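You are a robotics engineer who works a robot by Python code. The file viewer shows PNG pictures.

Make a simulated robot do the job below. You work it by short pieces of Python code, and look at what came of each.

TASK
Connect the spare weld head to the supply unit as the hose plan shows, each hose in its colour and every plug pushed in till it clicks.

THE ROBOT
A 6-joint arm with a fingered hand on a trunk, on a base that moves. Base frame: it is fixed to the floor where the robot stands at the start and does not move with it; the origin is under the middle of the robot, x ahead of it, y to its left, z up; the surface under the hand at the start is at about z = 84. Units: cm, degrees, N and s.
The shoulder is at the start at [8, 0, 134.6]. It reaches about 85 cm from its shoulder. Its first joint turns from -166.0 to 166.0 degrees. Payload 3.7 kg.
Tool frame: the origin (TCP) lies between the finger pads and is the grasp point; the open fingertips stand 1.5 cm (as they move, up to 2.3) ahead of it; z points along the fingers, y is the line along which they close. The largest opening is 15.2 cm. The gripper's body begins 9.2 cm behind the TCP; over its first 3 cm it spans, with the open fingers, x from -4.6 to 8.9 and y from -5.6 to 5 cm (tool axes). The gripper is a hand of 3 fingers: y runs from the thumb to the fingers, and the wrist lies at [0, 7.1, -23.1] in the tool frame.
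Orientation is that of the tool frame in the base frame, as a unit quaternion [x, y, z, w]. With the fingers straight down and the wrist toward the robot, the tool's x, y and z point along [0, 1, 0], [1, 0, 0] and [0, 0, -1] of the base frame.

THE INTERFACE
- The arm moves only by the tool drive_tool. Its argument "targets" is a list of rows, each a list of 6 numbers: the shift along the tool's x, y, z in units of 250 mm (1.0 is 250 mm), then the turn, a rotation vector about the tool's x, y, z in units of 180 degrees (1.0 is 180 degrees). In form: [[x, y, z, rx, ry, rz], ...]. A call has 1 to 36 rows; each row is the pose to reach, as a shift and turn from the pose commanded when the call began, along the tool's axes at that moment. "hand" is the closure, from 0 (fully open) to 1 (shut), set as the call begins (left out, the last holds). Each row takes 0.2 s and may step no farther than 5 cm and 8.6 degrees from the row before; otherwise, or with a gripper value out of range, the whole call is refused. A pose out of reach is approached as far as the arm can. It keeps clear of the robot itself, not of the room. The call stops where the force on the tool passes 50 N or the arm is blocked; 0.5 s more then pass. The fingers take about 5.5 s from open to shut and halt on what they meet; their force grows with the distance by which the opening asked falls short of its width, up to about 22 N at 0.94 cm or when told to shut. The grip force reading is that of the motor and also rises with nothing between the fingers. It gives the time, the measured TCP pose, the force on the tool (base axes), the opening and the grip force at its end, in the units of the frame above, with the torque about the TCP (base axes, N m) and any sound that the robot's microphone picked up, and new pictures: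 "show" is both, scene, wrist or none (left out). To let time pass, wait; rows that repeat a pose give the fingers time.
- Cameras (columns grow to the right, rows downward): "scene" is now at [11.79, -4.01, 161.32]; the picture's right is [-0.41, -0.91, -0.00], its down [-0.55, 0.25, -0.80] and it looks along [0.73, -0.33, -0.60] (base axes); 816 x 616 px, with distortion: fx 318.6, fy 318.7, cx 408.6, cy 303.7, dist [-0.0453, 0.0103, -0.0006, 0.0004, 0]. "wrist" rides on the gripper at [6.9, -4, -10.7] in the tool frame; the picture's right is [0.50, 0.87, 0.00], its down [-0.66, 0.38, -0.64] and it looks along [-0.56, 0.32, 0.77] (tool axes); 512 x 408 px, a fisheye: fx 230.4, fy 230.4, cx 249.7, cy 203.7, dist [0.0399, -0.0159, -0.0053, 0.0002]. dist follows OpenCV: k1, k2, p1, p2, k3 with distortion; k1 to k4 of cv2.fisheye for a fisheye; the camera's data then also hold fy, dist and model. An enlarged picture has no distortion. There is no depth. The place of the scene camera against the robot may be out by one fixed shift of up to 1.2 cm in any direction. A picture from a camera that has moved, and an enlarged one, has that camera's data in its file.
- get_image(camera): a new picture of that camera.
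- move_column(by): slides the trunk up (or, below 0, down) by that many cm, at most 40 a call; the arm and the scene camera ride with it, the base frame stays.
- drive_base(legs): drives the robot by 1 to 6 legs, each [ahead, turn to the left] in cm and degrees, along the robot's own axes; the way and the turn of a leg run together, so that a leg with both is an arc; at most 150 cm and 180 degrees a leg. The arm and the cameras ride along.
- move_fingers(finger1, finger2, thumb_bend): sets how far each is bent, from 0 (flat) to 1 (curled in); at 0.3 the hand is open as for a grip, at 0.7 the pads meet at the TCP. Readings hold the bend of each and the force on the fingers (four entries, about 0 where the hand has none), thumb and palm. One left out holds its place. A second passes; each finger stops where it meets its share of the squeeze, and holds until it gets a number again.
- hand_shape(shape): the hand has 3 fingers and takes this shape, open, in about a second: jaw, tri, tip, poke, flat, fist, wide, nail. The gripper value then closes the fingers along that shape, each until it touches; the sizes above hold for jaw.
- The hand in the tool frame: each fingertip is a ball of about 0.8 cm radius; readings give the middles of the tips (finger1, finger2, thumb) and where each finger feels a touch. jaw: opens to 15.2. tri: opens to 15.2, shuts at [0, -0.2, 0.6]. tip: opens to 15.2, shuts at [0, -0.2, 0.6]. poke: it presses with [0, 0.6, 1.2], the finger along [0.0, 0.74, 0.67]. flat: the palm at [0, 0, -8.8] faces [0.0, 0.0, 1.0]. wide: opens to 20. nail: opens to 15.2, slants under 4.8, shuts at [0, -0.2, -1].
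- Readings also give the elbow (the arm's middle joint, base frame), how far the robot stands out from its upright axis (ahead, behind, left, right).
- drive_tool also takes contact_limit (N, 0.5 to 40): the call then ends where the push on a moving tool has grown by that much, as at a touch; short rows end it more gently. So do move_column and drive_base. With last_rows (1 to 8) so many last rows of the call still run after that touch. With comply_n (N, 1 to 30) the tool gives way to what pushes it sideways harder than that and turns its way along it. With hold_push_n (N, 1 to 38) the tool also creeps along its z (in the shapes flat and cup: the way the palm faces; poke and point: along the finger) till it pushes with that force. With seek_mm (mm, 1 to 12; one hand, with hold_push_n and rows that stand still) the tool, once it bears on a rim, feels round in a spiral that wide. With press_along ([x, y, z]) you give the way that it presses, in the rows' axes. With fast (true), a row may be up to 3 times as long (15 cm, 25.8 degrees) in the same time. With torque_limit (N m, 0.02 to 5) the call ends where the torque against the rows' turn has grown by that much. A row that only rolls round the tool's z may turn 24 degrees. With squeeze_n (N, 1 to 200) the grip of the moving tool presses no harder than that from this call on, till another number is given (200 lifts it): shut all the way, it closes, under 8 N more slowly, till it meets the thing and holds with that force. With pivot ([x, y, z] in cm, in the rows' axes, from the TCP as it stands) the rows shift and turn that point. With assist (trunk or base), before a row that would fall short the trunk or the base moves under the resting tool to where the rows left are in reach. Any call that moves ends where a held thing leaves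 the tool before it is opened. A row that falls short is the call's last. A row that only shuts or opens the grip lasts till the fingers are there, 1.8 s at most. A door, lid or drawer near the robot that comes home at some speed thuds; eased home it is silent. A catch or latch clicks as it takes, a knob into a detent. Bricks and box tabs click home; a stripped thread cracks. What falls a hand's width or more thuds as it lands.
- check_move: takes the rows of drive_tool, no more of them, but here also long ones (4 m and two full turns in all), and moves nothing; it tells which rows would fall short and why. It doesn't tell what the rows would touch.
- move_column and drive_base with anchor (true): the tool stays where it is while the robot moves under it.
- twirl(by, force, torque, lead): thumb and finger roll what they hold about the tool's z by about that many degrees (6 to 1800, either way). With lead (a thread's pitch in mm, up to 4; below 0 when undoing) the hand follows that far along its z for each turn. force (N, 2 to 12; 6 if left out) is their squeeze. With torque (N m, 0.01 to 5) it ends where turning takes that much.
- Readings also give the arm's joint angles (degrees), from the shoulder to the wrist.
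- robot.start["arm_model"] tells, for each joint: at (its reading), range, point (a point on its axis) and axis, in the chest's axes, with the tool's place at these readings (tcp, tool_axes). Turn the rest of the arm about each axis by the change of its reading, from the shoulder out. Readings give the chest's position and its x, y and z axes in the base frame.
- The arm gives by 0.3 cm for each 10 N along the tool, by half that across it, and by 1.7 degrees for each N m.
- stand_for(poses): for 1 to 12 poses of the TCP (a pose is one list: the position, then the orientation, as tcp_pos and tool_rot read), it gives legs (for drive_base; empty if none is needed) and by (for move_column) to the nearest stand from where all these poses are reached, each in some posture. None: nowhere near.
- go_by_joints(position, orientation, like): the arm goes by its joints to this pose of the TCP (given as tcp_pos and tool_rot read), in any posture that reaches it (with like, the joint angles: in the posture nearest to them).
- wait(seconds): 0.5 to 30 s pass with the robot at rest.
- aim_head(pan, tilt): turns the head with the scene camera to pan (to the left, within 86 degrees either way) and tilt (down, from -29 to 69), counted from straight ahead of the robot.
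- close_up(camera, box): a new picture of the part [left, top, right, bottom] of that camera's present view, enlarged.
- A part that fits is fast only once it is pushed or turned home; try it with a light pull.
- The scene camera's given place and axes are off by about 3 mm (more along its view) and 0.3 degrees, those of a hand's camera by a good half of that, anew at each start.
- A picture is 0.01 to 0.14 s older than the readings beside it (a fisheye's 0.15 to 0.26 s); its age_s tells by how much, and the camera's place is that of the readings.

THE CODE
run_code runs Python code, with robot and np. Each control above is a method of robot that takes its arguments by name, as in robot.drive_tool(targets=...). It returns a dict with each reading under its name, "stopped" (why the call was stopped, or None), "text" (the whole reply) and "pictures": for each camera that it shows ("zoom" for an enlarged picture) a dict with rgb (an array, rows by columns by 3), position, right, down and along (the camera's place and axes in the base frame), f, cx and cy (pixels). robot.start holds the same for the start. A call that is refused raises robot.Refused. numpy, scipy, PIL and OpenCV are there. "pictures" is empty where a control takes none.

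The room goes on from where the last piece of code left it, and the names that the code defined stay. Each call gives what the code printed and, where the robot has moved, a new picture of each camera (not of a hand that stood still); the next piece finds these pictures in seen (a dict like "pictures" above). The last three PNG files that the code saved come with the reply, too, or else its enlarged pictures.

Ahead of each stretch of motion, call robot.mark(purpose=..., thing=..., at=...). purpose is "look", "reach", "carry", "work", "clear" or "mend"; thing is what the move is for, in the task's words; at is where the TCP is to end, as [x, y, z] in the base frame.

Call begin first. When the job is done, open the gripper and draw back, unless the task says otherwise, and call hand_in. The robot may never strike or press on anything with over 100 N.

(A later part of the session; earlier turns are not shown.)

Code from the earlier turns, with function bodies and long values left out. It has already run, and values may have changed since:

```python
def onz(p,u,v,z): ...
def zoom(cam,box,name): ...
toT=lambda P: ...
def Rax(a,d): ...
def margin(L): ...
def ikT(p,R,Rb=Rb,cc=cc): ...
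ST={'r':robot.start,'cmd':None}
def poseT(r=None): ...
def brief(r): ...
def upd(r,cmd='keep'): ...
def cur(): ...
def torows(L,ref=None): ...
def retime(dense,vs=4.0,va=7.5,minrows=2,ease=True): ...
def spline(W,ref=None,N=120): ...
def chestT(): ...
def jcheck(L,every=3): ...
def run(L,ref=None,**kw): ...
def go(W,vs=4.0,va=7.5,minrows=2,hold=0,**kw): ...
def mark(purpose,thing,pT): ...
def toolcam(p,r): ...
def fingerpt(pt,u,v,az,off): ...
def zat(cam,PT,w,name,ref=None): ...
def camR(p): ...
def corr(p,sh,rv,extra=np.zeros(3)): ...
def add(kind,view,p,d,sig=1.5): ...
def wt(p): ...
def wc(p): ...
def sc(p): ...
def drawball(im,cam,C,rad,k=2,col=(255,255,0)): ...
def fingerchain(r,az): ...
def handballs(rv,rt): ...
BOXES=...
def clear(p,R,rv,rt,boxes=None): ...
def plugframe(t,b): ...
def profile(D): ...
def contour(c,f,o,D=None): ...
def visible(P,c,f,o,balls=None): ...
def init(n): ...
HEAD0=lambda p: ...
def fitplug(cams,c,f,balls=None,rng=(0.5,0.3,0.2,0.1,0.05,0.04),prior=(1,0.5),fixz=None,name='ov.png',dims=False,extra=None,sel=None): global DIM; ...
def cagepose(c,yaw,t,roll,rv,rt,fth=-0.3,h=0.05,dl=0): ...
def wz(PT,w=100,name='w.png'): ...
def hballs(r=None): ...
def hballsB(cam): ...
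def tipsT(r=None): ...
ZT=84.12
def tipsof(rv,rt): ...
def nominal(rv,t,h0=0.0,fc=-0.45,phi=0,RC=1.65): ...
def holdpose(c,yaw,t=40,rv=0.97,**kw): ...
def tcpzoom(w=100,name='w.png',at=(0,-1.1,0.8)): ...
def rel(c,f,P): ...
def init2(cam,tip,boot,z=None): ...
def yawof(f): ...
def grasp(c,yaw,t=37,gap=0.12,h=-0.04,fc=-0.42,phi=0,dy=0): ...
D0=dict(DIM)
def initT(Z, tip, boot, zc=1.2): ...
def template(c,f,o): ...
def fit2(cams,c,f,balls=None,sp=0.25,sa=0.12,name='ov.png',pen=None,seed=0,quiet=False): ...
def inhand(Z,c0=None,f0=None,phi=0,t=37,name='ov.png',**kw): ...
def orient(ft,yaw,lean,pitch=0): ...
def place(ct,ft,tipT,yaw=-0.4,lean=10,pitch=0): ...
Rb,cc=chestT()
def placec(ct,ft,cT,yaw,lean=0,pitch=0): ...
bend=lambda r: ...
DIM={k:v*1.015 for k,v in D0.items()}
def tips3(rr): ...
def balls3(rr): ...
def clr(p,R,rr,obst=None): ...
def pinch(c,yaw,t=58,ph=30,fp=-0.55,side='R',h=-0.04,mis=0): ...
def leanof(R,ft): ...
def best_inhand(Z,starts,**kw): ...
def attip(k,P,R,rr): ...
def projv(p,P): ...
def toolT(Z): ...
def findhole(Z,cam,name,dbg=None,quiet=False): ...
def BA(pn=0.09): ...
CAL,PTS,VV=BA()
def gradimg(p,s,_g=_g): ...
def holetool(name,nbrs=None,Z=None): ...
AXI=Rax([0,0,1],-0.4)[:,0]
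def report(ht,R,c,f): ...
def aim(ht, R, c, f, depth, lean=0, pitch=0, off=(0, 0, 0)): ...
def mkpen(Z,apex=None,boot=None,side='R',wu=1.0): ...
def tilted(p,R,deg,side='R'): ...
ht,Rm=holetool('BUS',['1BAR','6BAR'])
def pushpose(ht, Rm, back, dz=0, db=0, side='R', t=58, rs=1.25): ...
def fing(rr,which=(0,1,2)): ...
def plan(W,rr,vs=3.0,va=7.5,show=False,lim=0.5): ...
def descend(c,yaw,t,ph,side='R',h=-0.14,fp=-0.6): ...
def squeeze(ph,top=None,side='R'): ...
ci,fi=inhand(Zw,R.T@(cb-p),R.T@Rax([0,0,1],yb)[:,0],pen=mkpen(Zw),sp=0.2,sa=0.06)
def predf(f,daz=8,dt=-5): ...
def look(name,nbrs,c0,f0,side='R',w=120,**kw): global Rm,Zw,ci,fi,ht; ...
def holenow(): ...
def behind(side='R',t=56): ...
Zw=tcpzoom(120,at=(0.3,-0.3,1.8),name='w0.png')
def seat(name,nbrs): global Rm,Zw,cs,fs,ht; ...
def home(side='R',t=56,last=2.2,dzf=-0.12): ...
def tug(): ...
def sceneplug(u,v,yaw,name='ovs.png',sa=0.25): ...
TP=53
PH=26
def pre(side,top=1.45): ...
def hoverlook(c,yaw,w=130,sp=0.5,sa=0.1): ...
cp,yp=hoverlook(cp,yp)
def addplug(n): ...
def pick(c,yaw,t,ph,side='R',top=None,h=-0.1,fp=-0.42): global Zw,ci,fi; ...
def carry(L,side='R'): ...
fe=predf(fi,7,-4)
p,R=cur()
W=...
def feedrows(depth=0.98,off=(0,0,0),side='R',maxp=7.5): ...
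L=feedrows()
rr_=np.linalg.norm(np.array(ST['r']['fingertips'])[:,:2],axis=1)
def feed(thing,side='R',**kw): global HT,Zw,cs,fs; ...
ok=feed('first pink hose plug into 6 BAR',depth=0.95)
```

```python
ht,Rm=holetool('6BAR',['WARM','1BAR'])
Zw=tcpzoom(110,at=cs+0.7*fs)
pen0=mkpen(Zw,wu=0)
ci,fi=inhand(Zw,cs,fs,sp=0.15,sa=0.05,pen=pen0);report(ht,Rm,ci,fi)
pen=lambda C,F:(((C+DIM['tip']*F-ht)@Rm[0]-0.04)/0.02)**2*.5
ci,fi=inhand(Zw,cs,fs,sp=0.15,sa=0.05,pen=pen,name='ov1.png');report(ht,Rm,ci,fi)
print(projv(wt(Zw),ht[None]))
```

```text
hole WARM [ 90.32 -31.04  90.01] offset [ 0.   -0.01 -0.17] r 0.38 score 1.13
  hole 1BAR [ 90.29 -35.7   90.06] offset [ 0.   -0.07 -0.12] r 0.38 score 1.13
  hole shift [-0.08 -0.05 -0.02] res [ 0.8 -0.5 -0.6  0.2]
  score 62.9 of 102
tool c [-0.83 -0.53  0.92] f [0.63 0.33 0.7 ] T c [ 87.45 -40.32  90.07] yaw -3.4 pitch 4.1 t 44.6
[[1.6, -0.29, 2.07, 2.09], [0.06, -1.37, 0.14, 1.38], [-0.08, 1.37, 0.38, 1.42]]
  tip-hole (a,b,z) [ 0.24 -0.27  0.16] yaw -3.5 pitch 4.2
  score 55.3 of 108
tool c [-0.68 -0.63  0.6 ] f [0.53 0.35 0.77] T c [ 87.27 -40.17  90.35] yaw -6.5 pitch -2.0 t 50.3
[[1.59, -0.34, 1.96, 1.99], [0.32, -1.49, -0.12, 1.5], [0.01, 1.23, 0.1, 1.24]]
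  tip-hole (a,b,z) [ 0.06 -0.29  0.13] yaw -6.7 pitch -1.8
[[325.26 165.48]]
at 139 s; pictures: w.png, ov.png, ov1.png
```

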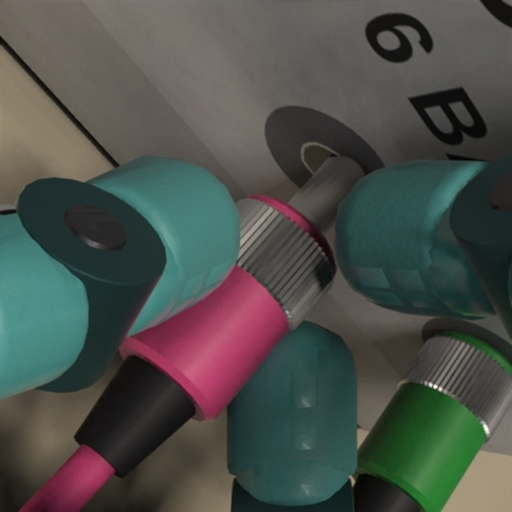

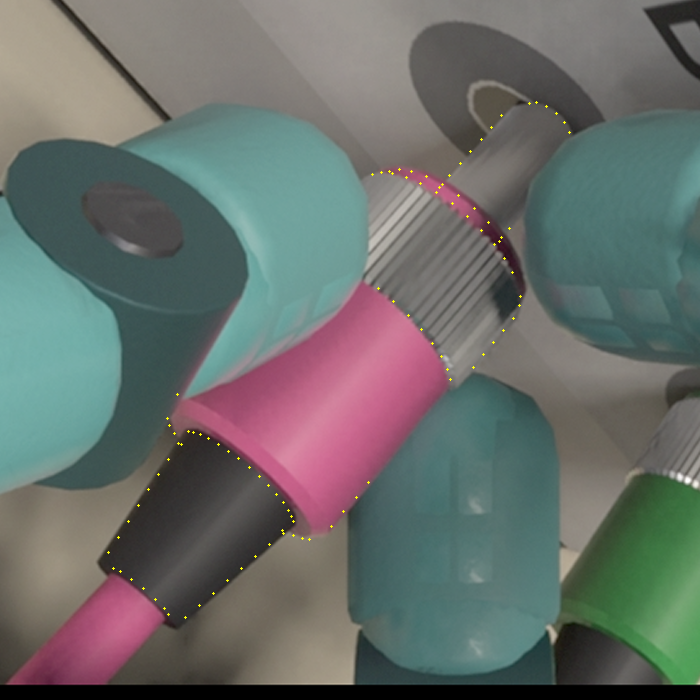

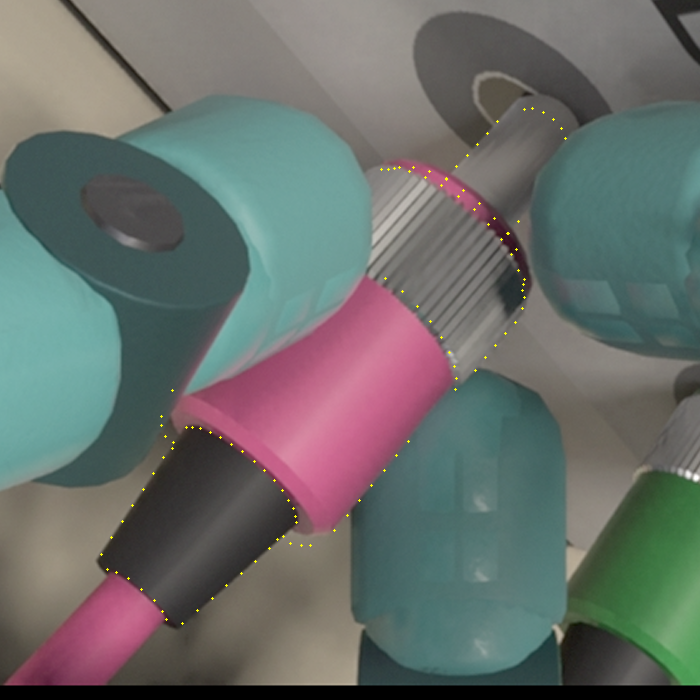

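```python
DIM={k:v*0.995 for k,v in D0.items()}
def mkpen(Z,apex=None,boot=None,side='R',wu=1.0):
    cam=wt(Z);T=np.array(ST['r']['fingertips']);A_,B_=(T[1] if side=='R' else T[0]),T[2]
    def pen(C,F):
        out=np.zeros(len(C))
        if apex is not None:
            V=cam['position']-C;V-=F*(V*F).sum(1)[:,None];V/=np.linalg.norm(V,axis=1)[:,None]
            out+=((projv(cam,C+F*(DIM['tip']-.05)+V*(DIM['rp']-.1))-apex)**2).sum(1)*.5
        if boot is not None: out+=((projv(cam,C+F*DIM['boot'])-boot)**2).sum(1)*.3
        d=lambda P:np.linalg.norm(np.cross(P-C,F),axis=1)
        return out+wu*((d(A_)-d(B_)-0.3)/0.12)**2*.5
    return pen
ci,fi=inhand(Zw,np.array([-0.68,-0.6,0.7]),np.array([.63,.33,.7]),sp=0.1,sa=0.04,pen=mkpen(Zw));report(ht,Rm,ci,fi)
P_=aim(ht-0.2*Rm[0],Rm,ci,fi,-0.25,lean=leanof(Rm,fi),pitch=7.5)
p,R=cur();mark('mend','first pink hose plug into 6 BAR',P_[0])
r=run([(p-0.35*AXI,R),P_,P_,P_])
look('6BAR',['WARM','1BAR'],ci,fi)
```

```text
score 66.3 of 108
tool c [-0.68 -0.6   0.68] f [0.63 0.33 0.7 ] T c [ 87.34 -40.19  90.31] yaw -3.4 pitch 4.1 t 44.6
[[1.7, -0.42, 1.83, 1.87], [0.16, -1.49, -0.11, 1.5], [0.02, 1.25, 0.13, 1.26]]
  tip-hole (a,b,z) [ 0.08 -0.14  0.4 ] yaw -3.5 pitch 4.2
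t 140.4 stop None tcpT [ 87.02 -40.51  90.81] F_T [-0.73 -0.06  0.2 ] tq [ 0.05  0.01 -0.02] q [22.4, 27.0, 0.0, 74.1, 48.2, -102.8, 14.1]
  bend [0.66, 0.66, 0.65] ff [0.1, 3.7, 0.0, 0.0, 3.9, 0.0] tips [[1.38, 0.86, 0.56], [-1.36, 0.65, 0.82], [-0.03, -1.68, 0.64]] gap 1.33 gf 4.1
  extra {'mean force': [0.34, 0.22, -0.57], 'touch': [None, [-1.03, 0.25, 0.7], [-0.39, -1.13, 0.62]], "joints allow a turn about the tool's z of": [140.0, -190.0]}
  hole WARM [ 90.32 -31.03  89.97] offset [ 0.    0.01 -0.22] r 0.38 score 1.13
  hole 1BAR [ 90.29 -35.67  89.99] offset [ 0.   -0.04 -0.19] r 0.38 score 1.14
  hole shift [-0.09 -0.03 -0.09] res [ 0.5 -0.4 -0.2  0.2]
  score 61.8 of 103
tool c [-0.62 -0.52  0.68] f [0.64 0.35 0.68] T c [ 87.07 -40.29  89.78] yaw -1.0 pitch 9.1 t 43.2
[[1.68, -0.36, 1.72, 1.76], [0.03, -1.37, -0.24, 1.39], [-0.05, 1.3, 0.07, 1.3]]
  tip-hole (a,b,z) [-0.3  -0.06  0.14] yaw -1.0 pitch 9.1
at 142 s; pictures: scene, wrist, hz.png, w.png, ov.png
```

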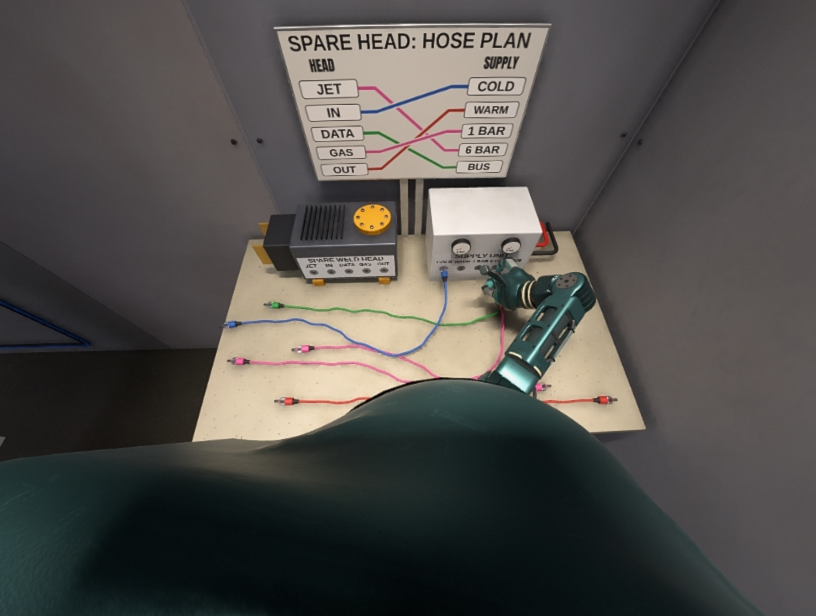

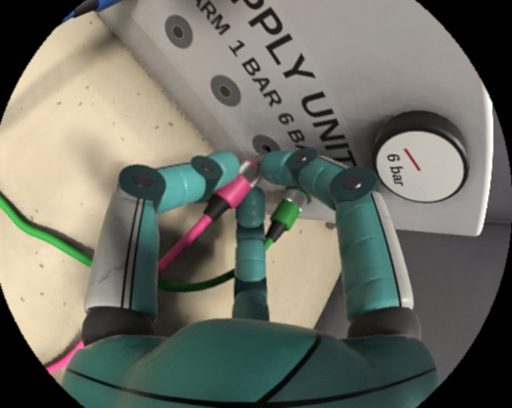

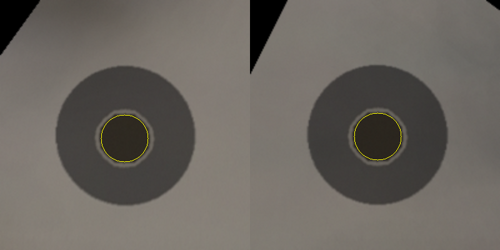

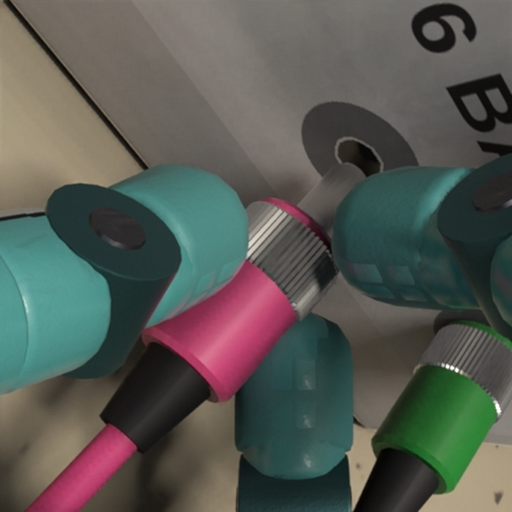

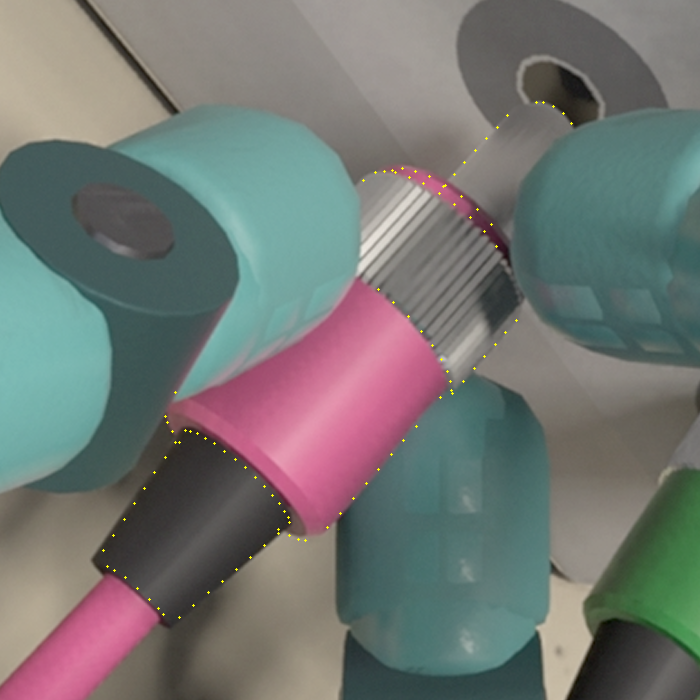

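```python
def feedrows(depth=1.0,off=(0,0,-0.03),side='R',maxp=8,tilt=0):
    F=Rm@fi;pt=float(np.clip(np.degrees(np.arcsin(F[2])),0,maxp));ln=leanof(Rm,fi);d0=(Rm@(ci+DIM['tip']*fi-ht))[0]
    T=np.array(ST['r']['fingertips']);lever=(ci+DIM['tip']*fi-(T[1 if side=='R' else 0]+T[2])/2)@fi;up=lever*np.sin(np.radians(pt))
    def A_(d):
        s=np.clip((d-0.38)/0.45,0,1);P_=aim(ht,Rm,ci,fi,d,lean=ln,pitch=pt,off=np.array(off)+[0,0,up*s]);return tilted(*P_,tilt*s,side)
    return retime(spline([A_(max(d0,-0.4))]),0.4,3)+[A_(d) for d in (-0.25,-0.1,0.06,0.22,0.38,0.53,0.68,0.83,depth,depth) if d>d0+0.05]
ok=feed('first pink hose plug into 6 BAR',depth=1.0,off=(0,0.01,-0.05),tilt=6)
if ok:
    behind();e=seat('6BAR',['WARM','1BAR'])
```

```text
t 144.6 stop None tcpT [ 87.94 -40.54  91.21] F_T [-5.04  0.36 -0.5 ] tq [-0.03  0.07 -0.02] q [22.7, 26.6, 0.0, 72.0, 50.8, -98.9, 10.0]
  bend [0.66, 0.65, 0.65] ff [0.0, 5.6, 0.0, 0.0, 5.1, 0.0] tips [[1.38, 0.86, 0.56], [-1.41, 0.8, 0.79], [-0.03, -1.68, 0.64]] gap 1.34 gf 5.1
  extra {'touch': [None, [-1.05, 0.34, 0.7], [-0.3, -1.2, 0.62]], "joints allow a turn about the tool's z of": [150.0, -180.0]}
  score 65.3 of 116
tool c [-0.78 -0.68  0.54] f [0.54 0.27 0.8 ] T c [ 87.84 -40.25  90.09] yaw 0.8 pitch 4.1 t 53.1
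[[1.59, -0.48, 2.07, 2.12], [0.25, -1.61, -0.12, 1.61], [0.22, 1.22, 0.15, 1.23]]
  tip-hole (a,b,z) [0.48 0.13 0.06] yaw 0.6 pitch 4.1
t 145.5 stop None tcpT [ 87.96 -40.43  91.29] F_T [-2.27  0.65  0.2 ] tq [-0.02 -0.02 -0.01] q [22.6, 26.8, 0.0, 71.8, 50.8, -98.7, 9.9]
  bend [0.66, 0.64, 0.63] ff [2.7, 0.1, 0.0, 0.1, 0.0, 0.0] tips [[1.46, 0.78, 0.56], [-1.69, 0.98, 0.7], [0.02, -2.14, 0.61]] gap 1.86 gf 1.3
  extra {'mean force': [-2.32, 1.32, -0.06], 'touch': [[1.94, 1.01, 1.17], None, None]}
t 147.3 stop None tcpT [ 85.18 -40.23  90.66] F_T [0.76 0.82 0.4 ] tq [-0.01  0.01  0.01] q [23.7, 22.0, 0.0, 80.6, 47.2, -101.9, 9.5]
  bend [0.64, 0.63, 0.63] ff [0.1, 0.0, 0.0, 0.0, 0.0, 0.0] tips [[1.58, 0.9, 0.67], [-1.8, 1.01, 0.69], [0.02, -2.14, 0.61]] gap 1.96 gf 0.1
  extra {"joints allow a turn about the tool's z of": [150.0, -180.0]}
  hole WARM [ 90.32 -31.06  89.96] offset [ 0.   -0.03 -0.22] r 0.38 score 1.14
  hole 1BAR [ 90.29 -35.71  89.98] offset [ 0.   -0.08 -0.2 ] r 0.38 score 1.14
  hole shift [-0.11 -0.06 -0.11] res [ 0.5 -0.3 -0.3  0. ]
  score 66.1 of 121
tool c [0.74 0.37 2.48] f [0.56 0.31 0.77] T c [ 87.69 -40.2   89.95] yaw 0.5 pitch 5.7 t 50.2
[[-0.75, -0.03, 1.92, 1.92], [-2.6, -1.79, -0.3, 1.81], [-2.61, 1.85, -0.24, 1.87]]
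  tip-hole (a,b,z) [0.53 0.05 0.11] yaw 0.4 pitch 5.7
at 147 s; pictures: scene, wrist, hz.png, w.png, ov.png
```

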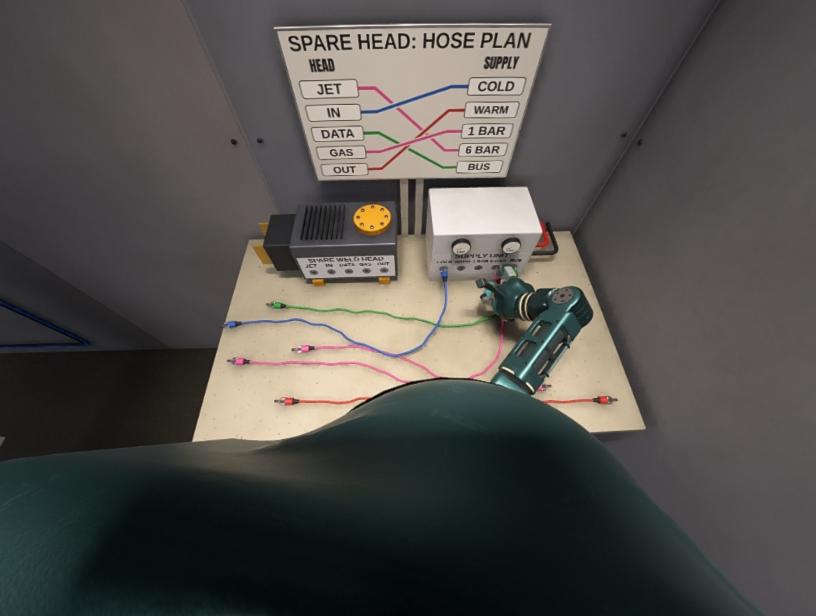

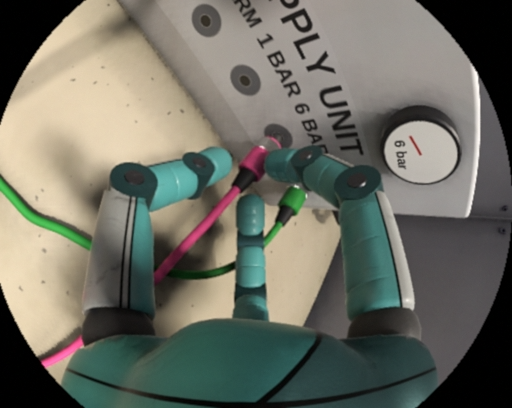

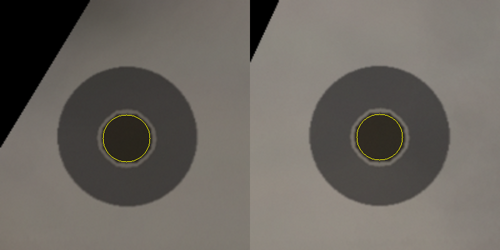

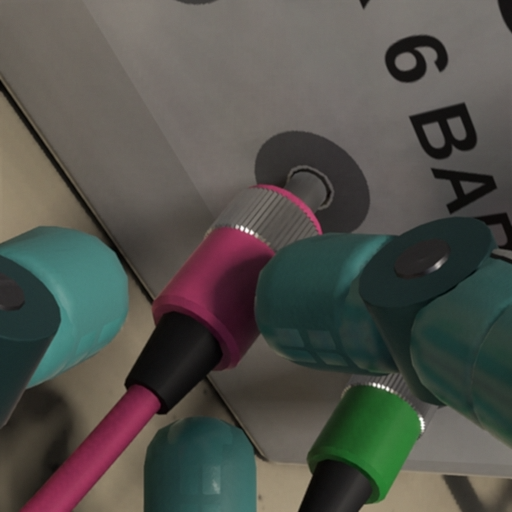

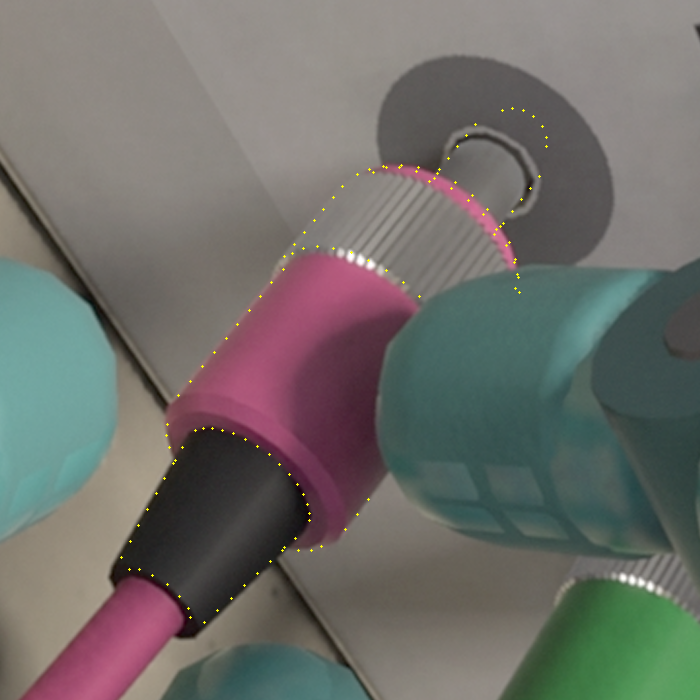

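```python
def home(side='R',t=56,last=2.2,dzf=-0.12):
    B=Rm@(cs-2.42*fs-ht);print('  boot',B);dist=np.linalg.norm(B)
    pp=lambda b,z,y=0:pushpose(ht,Rm,b,dz=z,db=y,side=side,t=t)
    P0_=pp(-B[0],B[2]-0.08,B[1]);L=[]
    n=max(2,int(np.ceil(abs(B[2])/0.25)))
    for k in range(1,n+1):
        s=k/n;z=(B[2]-.08)*(1-s)+dzf*s;d=dist-0.5*s;L.append(pp(np.sqrt(d*d-z*z),z,B[1]*(1-s)))
    L+=[pp(b,dzf) for b in np.linspace(dist-0.5,last,int((dist-0.5-last)/0.22)+2)[1:]];L+=[L[-1]]
    if np.linalg.norm(P0_[0]-cur()[0])>0.2: go([P0_],vs=0.4,hold=1)
    k=1 if side=='R' else 0;fing([0.88]*3,which=(k,2))
    tcpzoom(120,at=(0.3,0.1,2.2),name='w0.png')
    r=run(L,contact_limit=26);tcpzoom(120,at=(0.3,0.1,2.2),name='w1.png');return r
def tug():
    p,R=cur();F=-toT(ST['r']['wrist_force'])[0];d=0.065*F+0.45
    r=run([(p-x*d*AXI,R) for x in (.35,.7,.9,1,1)]);tcpzoom(120,at=(0.3,0.1,2.2),name='w2.png');return r
r=home()
if r.get('heard'): tug()
Zs=zoom('scene',[470,340,630,440],'s.png')
```

```text
boot [-4.8   0.01 -0.42]
t 148.6 stop None tcpT [ 85.07 -40.22  90.7 ] F_T [-0.63 -0.02  1.  ] tq [-0.01 -0.01  0.  ] q [23.8, 22.0, 0.0, 80.6, 47.3, -102.0, 9.5]
  bend [0.64, 0.67, 0.69] ff [0.0, 3.0, 0.1, 0.1, 2.8, 0.1] tips [[1.58, 0.9, 0.67], [-1.14, 0.68, 0.86], [0.07, -1.09, 0.66]] gap 1.1 gf 2.6
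  extra {'mean force': [-0.23, 0.15, 0.1], 'touch': [None, [-0.91, 0.13, 0.87], [-0.41, -0.69, 0.88]]}
t 151.6 stop stopped in row 13: the force on the tool changed by as much as was asked; the commanded pose now lies on the row's line, as far along as the tool got tcpT [ 85.91 -40.26  91.16] F_T [-8.33 -0.54  4.6 ] tq [ 0.01  0.08 -0.02] q [22.7, 23.9, 0.0, 78.6, 46.6, -102.0, 11.1]
  bend [0.64, 0.67, 0.69] ff [0.0, 6.0, 0.0, 0.0, 6.6, 0.0] tips [[1.58, 0.9, 0.67], [-1.23, 0.61, 0.68], [-0.01, -0.86, 0.63]] gap 1.01 gf 6.5
  extra {'touch': [None, [-0.87, 0.53, 1.21], [-0.11, -0.62, 1.08]], "joints allow a turn about the tool's z of": [150.0, -180.0], 'stopped in row 13': "the force on the tool changed by as much as was asked; the commanded pose now lies on the row's line, as far along as the tool got"}
at 152 s; pictures: scene, wrist, w0.png, w1.png, s.png
```

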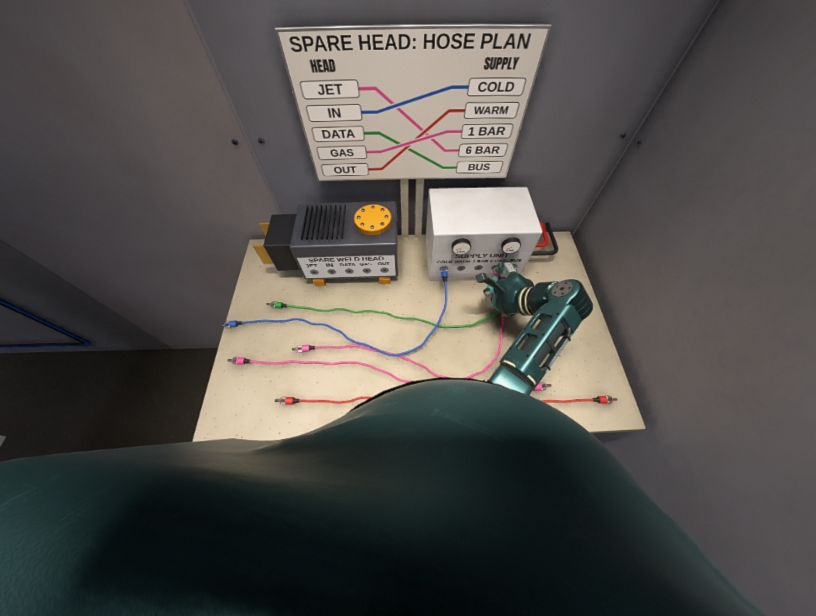

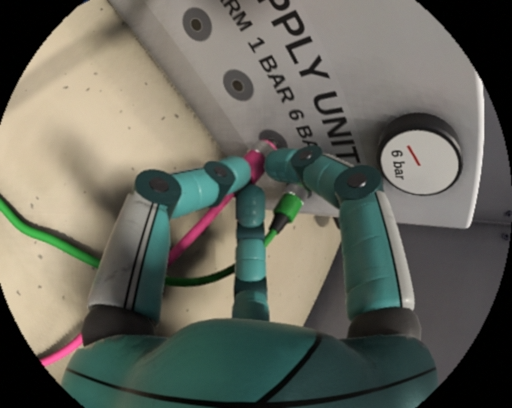

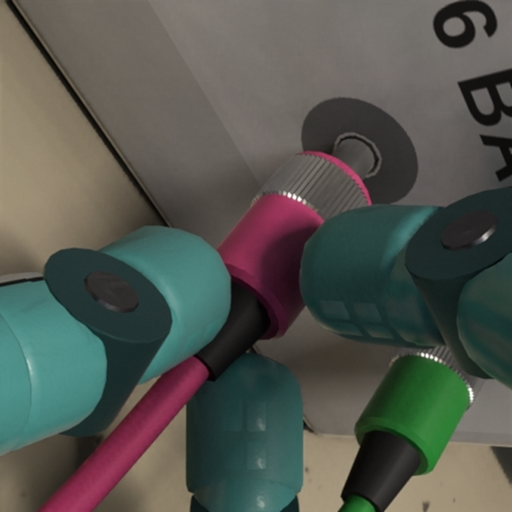

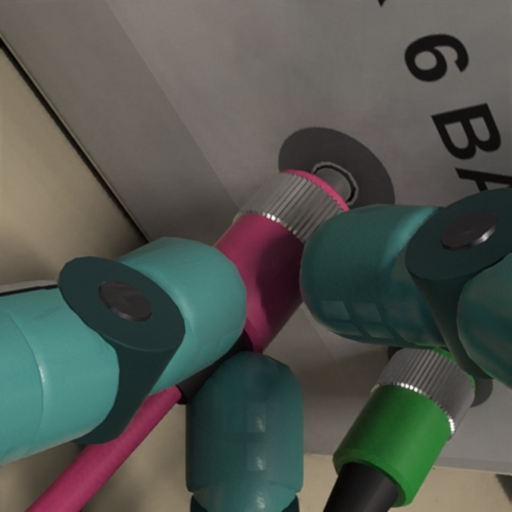

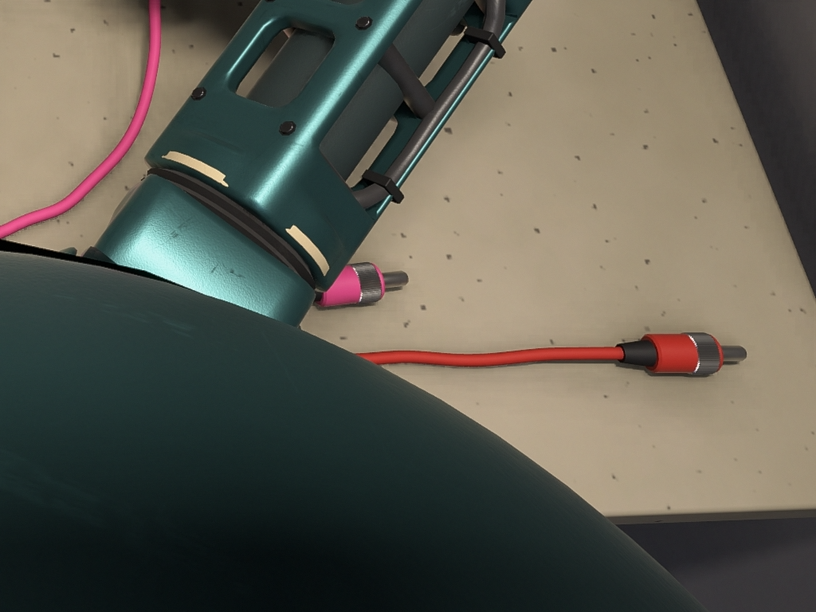

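```python
def seat(name,nbrs,d0=2.4,pt=0.12):
    global ht,Rm,Zw,cs,fs
    ht,Rm=holetool(name,nbrs);Zw=tcpzoom(120,at=ht-2.3*Rm[0])
    pen=lambda C,F:(np.linalg.norm(np.cross(ht-C,F),axis=1)/0.05)**2*.5
    cs,fs=inhand(Zw,ht-d0*Rm[0]-d0*pt*Rm[2],Rm[0]+pt*Rm[2],sp=0.3,sa=0.1,pen=pen);return report(ht,Rm,cs,fs)
e=seat('6BAR',['WARM','1BAR'],2.2,0.03)
r=ST['r'];print('tips',(np.array(r['fingertips'])-ht)@Rm.T,'touch',(np.array(r['touch'][1:])-ht)@Rm.T)
```

```text
hole WARM [ 90.32 -30.99  90.07] offset [ 0.    0.04 -0.11] r 0.39 score 1.14
  hole 1BAR [ 90.29 -35.67  90.1 ] offset [ 0.   -0.04 -0.09] r 0.39 score 1.14
  hole shift [-0.14 -0.01  0.04] res [ 0.8  0.2 -0.6 -0.3]
  score 34.8 of 74
tool c [0.39 0.21 2.29] f [0.61 0.31 0.73] T c [ 88.03 -40.25  90.2 ] yaw 1.5 pitch 7.5 t 47.1
[[-0.25, -0.01, 2.11, 2.11], [-2.04, -1.09, 0.21, 1.11], [-1.79, 0.78, 0.49, 0.92]]
  tip-hole (a,b,z) [0.84 0.05 0.13] yaw 1.5 pitch 7.5
tips [[-2.59 -0.05  1.8 ]
 [-4.08 -1.17 -0.31]
 [-3.92  0.71 -0.  ]] touch [[-3.49 -0.93 -0.4 ]
 [-3.54  0.45 -0.24]]
at 152 s; pictures: hz.png, w.png, ov.png
```

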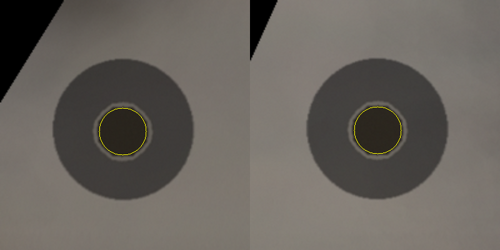

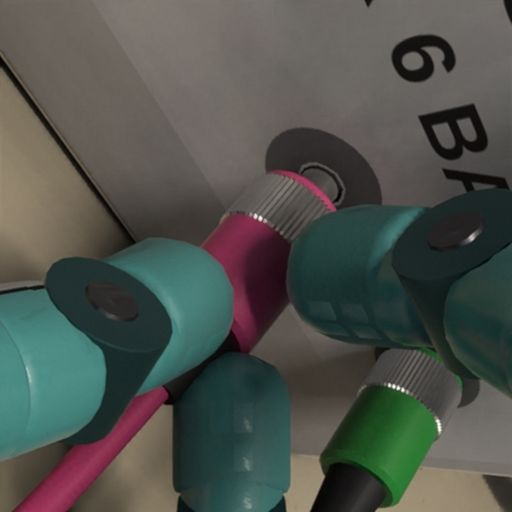

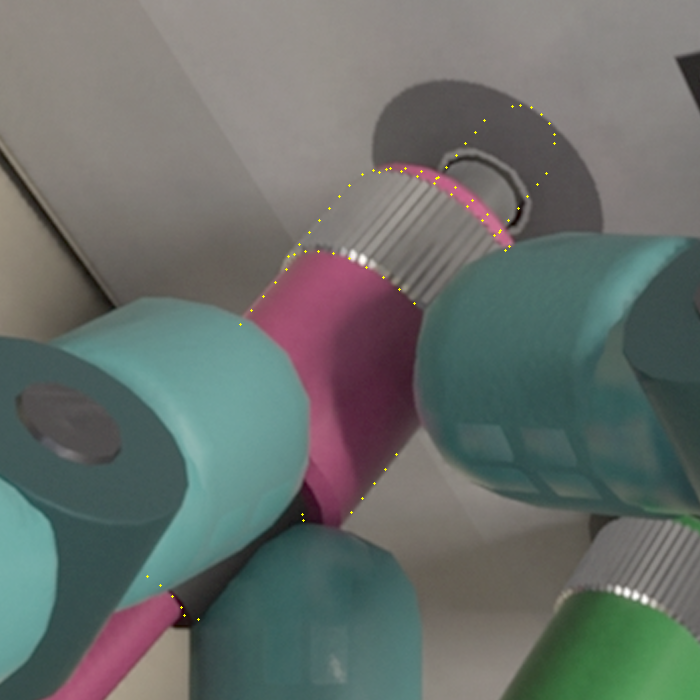

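```python
p,R=poseT()
r=run([(p+[0,0.05,0.22],R),(p+[0.1,0.1,0.42],R),(p+[0.3,0.1,0.42],R),(p+[0.5,0.1,0.42],R),(p+[0.5,0.1,0.42],R),(p+[0.5,0.1,0.42],R)],contact_limit=18)
F=toT(r.get('mean force',r['wrist_force']))
if r['stopped'] is None and not r.get('heard'):
    p,R=cur();dz=np.clip(0.06*F[2],-.2,.2)
    r=run([(p+d*AXI+[0,0,dz],R) for d in (.15,.35,.55,.75,.9,.9)],contact_limit=16)
tcpzoom(120,at=(0.3,0.1,2.2),name='w1.png')
if r.get('heard'): tug()
```

```text
t 153.0 stop None tcpT [ 85.98 -40.3   91.07] F_T [-15.71  -0.51   2.1 ] tq [-0.    0.2  -0.04] q [22.3, 24.3, 0.0, 78.5, 46.4, -102.3, 12.0]
  bend [0.64, 0.67, 0.69] ff [0.0, 9.1, 0.0, 0.0, 7.6, 0.1] tips [[1.58, 0.9, 0.67], [-1.23, 0.61, 0.68], [0.05, -1.06, 0.68]] gap 0.99 gf 8.2
  extra {'mean force': [-15.03, 4.55, 2.51], 'touch': [None, [-0.83, 0.56, 1.31], [-0.01, -0.68, 1.14]], "joints allow a turn about the tool's z of": [150.0, -180.0]}
t 154.4 stop None tcpT [ 86.6  -40.26  91.27] F_T [-21.85  -0.34   3.3 ] tq [ 0.02  0.25 -0.09] q [21.7, 25.4, 0.0, 77.0, 46.2, -101.8, 12.4]
  bend [0.64, 0.67, 0.69] ff [0.1, 11.9, 0.0, 0.0, 10.4, 0.0] tips [[1.58, 0.9, 0.67], [-1.23, 0.61, 0.68], [0.05, -1.06, 0.68]] gap 1.01 gf 11.1
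  extra {'touch': [None, [-1.01, 0.5, 1.37], [0.0, -0.67, 1.08]], "joints allow a turn about the tool's z of": [150.0, -180.0], 'heard': 'snap'}
t 155.7 stop None tcpT [ 85.85 -40.12  91.15] F_T [ 0.08 -0.5   1.  ] tq [-0.01 -0.06 -0.02] q [22.8, 23.5, 0.0, 79.9, 46.9, -102.7, 11.6]
  bend [0.64, 0.67, 0.7] ff [0.1, 1.6, 0.0, 0.0, 1.0, 0.0] tips [[1.58, 0.9, 0.67], [-1.16, 0.7, 0.7], [0.0, -0.99, 0.7]] gap 1.04 gf 1.1
  extra {'touch': [None, [-0.92, 0.01, 0.88], [-0.49, -0.57, 1.0]], "joints allow a turn about the tool's z of": [150.0, -180.0]}
at 156 s; pictures: scene, wrist, w1.png, w2.png
```

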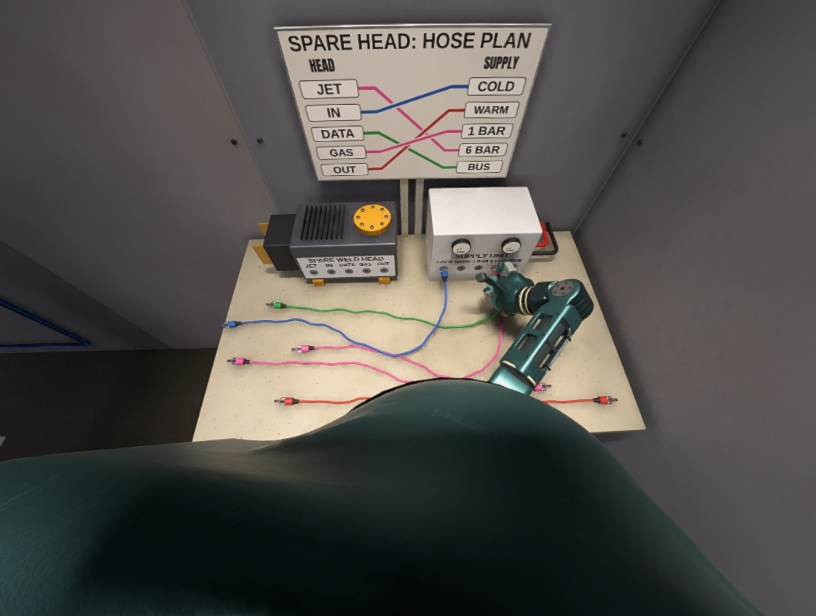

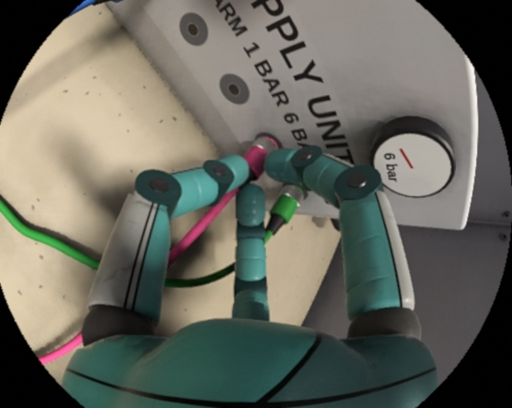

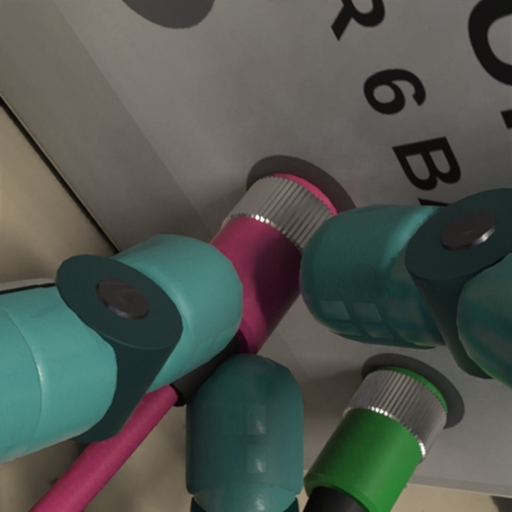

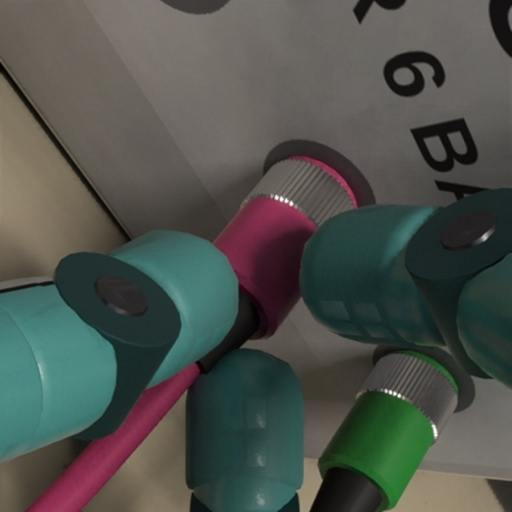

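```python
addplug('6BAR')
cp,yp=sceneplug(539,387,-80)
for uv in [(365,357),(400,355),(470,361),(560,353)]: print('red',toT(onz(sc(Zs),*uv,ZT+.3)))
redh=np.array([[55.9,b,ZT+.3,.3] for b in np.arange(-50,-38,.4)])
for t in (40,44,48):
    for ph in (26,32,36):
        p,R,rr=pinch(cp,yp,t,ph,fp=-0.42,h=0);print(t,ph,clr(p,R,[1.5,rr[1],rr[2]],redh),ikT(p,R,Rb,cc))
```

```text
score 69.1 of 144
[ 59.54 -46.07  84.97] -85.8102551451071
red [ 56.32 -46.35  84.42]
red [ 56.35 -47.97  84.42]
red [ 55.95 -51.09  84.42]
red [ 56.14 -55.31  84.42]
40 26 ['boot6BAR', 19.88, 47, 0.0, 0.08, 24] (array([ 29.7 , -11.67,   0.  , 120.77,  18.69, -73.79,  87.38]), np.float64(36.53759386914776))
40 32 ['boot6BAR', 18.92, 47, 0.0, 0.29, 26] (array([ 28.91, -10.06,   0.  , 120.28,  17.86, -78.47,  83.94]), np.float64(36.73832459462936))
40 36 ['boot6BAR', 18.33, 47, 0.0, 0.41, 26] (array([ 28.28,  -9.03,   0.  , 119.87,  17.18, -81.43,  81.7 ]), np.float64(36.90678437653738))
44 26 ['boot6BAR', 19.82, 47, 0.01, -0.05, 24] (array([ 27.47, -13.91,   0.  , 120.67,  15.83, -68.09,  87.04]), np.float64(36.57901593042715))
44 32 ['boot6BAR', 18.88, 47, 0.01, 0.2, 24] (array([ 26.68, -12.32,   0.  , 120.36,  14.89, -72.96,  83.68]), np.float64(36.707810454706596))
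44 36 ['boot6BAR', 18.28, 47, 0.01, 0.32, 26] (array([ 26.04, -11.3 ,   0.  , 120.05,  14.13, -76.05,  81.5 ]), np.float64(36.83617699131828))
48 26 ['boot6BAR', 19.78, 47, 0.01, -0.18, 24] (array([ 25.11, -15.96,   0.  , 120.12,  12.7 , -62.17,  87.2 ]), np.float64(36.80550365508028))
48 32 ['boot6BAR', 18.82, 47, 0.01, 0.08, 24] (array([ 24.32, -14.42,   0.  , 119.98,  11.67, -67.22,  83.9 ]), np.float64(36.86320061205176))
48 36 ['boot6BAR', 18.23, 47, 0.01, 0.24, 26] (array([ 23.67, -13.41,   0.  , 119.76,  10.86, -70.43,  81.77]), np.float64(36.95153920826859))
at 156 s; pictures: s.png, ovs.png
```

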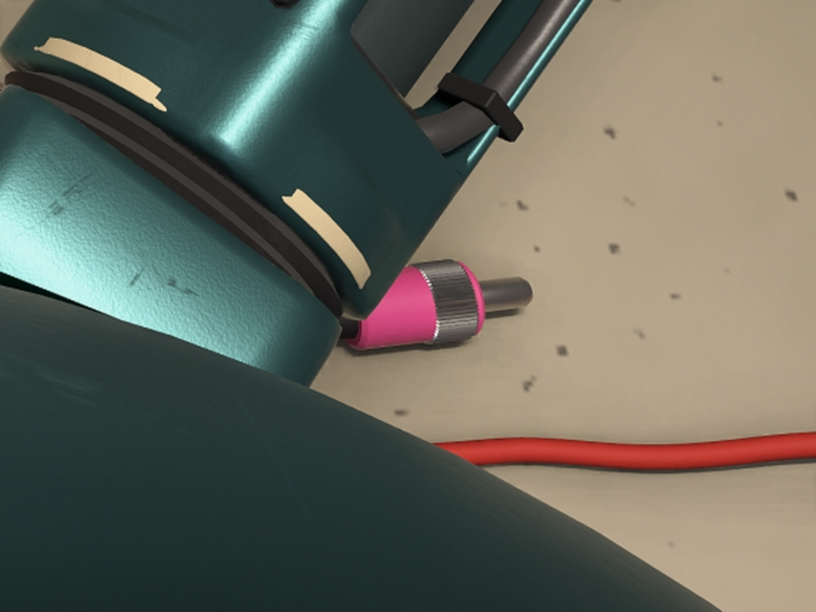

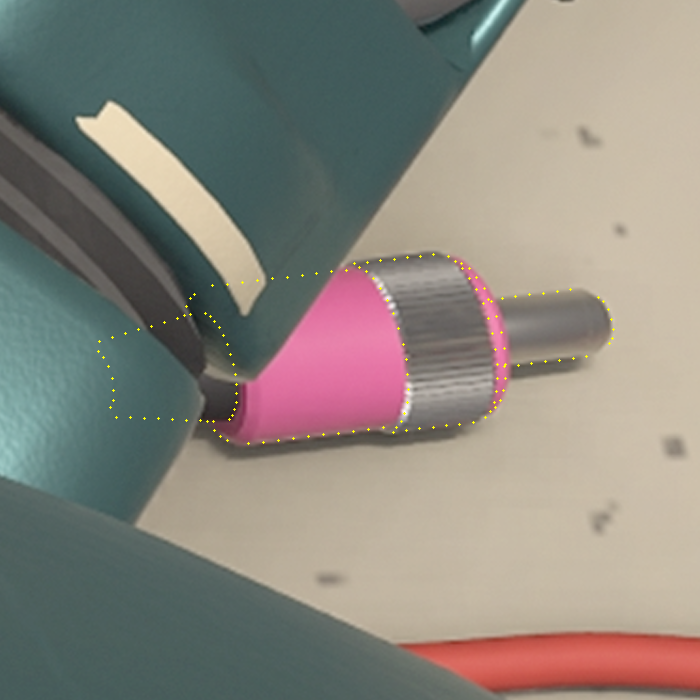

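```python
def pre(side,t,ph):
    r2=3.5*np.sin(np.radians(ph))/.866;rt=3.5*np.cos(np.radians(ph))-.5*r2;top=1.85/np.sin(np.radians(t))-0.85
    return [top,r2+0.03,rt] if side=='R' else [r2+0.03,top,rt]
def squeeze(ph,top=None,side='R'):
    r2=2.95*np.sin(np.radians(ph))/.866;rt=2.95*np.cos(np.radians(ph))-.5*r2
    k=1 if side=='R' else 0;rr=[0,0,rt-0.14];rr[k]=r2-0.42;rr[1-k]=top
    return fing(rr,which=(0,1,2) if top else (k,2))
TP,PH=45,31;ro=pre('R',TP,PH);print(ro)
pG,RG,_=pinch(cp,yp,TP,PH,fp=-0.5,h=-0.1)
p,R=cur()
W=[(p+[-1.2,0,2.8],R),(np.array([77,-42,96]),pinch(cp,-35,50,PH)[1]),(np.array([63,-45,93]),pinch(cp,yp+10,TP,PH)[1]),(pG+[0.2,0,3.5],RG),(pG+[0,0,1.6],RG)]
L=plan(W,ro,vs=3.0);assert ST['ok']
ck=robot.check_move(targets=torows(L+[(pG,RG)]))['text'];print(ck);assert ck.startswith('every row')
mark('clear','first pink hose plug in 6 BAR',W[0][0]);fing(ro)
mark('reach','second pink hose, supply-side plug',pG)
r=run(L+[L[-1]])
cp,yp=hoverlook(cp,yp)
```

```text
[np.float64(1.766295090390226), np.float64(2.111562658412459), np.float64(1.9593042232511635)]
rows 16 box ['boot6BAR', 1.05, 29] row 0 table 1.46 q4 131.0 q5 14.0 49.0 q6 -110.0 -74.0 q7 14.0 87.0 D 49.4 elbow 100 dq 9.0
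every row is in reach
fingertips at the last pose, as now bent (base frame): [[39.9, -65.6, 86.2], [39.2, -63.7, 84.5], [41.1, -64.3, 84.5]]
t 157.0 stop None tcpT [ 85.89 -40.16  91.28] F_T [ 0.5   0.08 -0.1 ] tq [-0.03 -0.01 -0.01] q [22.7, 23.4, 0.0, 80.1, 46.9, -102.7, 11.8]
  bend [0.64, 0.63, 0.64] ff [0.1, 0.0, 0.0, 0.1, 0.1, 0.0] tips [[1.58, 0.9, 0.67], [-1.8, 1.1, 0.76], [0.0, -2.0, 0.55]] gap 1.81 gf 0.2
  extra {'mean force': [0.0, -0.59, 0.33]}
t 160.9 stop None tcpT [ 60.1  -45.89  86.89] F_T [-0.57  0.11 -0.3 ] tq [ 0.01  0.07 -0.02] q [25.3, -12.2, 0.0, 121.5, 13.7, -72.4, 85.7]
  bend [0.64, 0.63, 0.64] ff [0.0, 0.4, 0.0, 0.0, 0.0, 0.0] tips [[1.58, 0.9, 0.67], [-1.96, 1.13, 0.56], [0.0, -2.0, 0.55]] gap 1.82 gf 0.1
  extra {"joints allow a turn about the tool's z of": [50.0, -70.0]}
  score 74.0 of 122
tool c [-1.21 -0.2   1.46] f [0.6  0.37 0.71] T c [ 59.66 -46.14  85.06] yaw -86.0 pitch -0.4 t 45.2
[[1.52, 0.5, 2.65, 2.7], [-0.6, -1.53, 0.66, 1.67], [-0.57, 2.16, 0.71, 2.28]]
  plug (command frame) [ 58.67 -46.43  84.92] yaw -86.0
at 161 s; pictures: scene, wrist, w.png, ov.png
```

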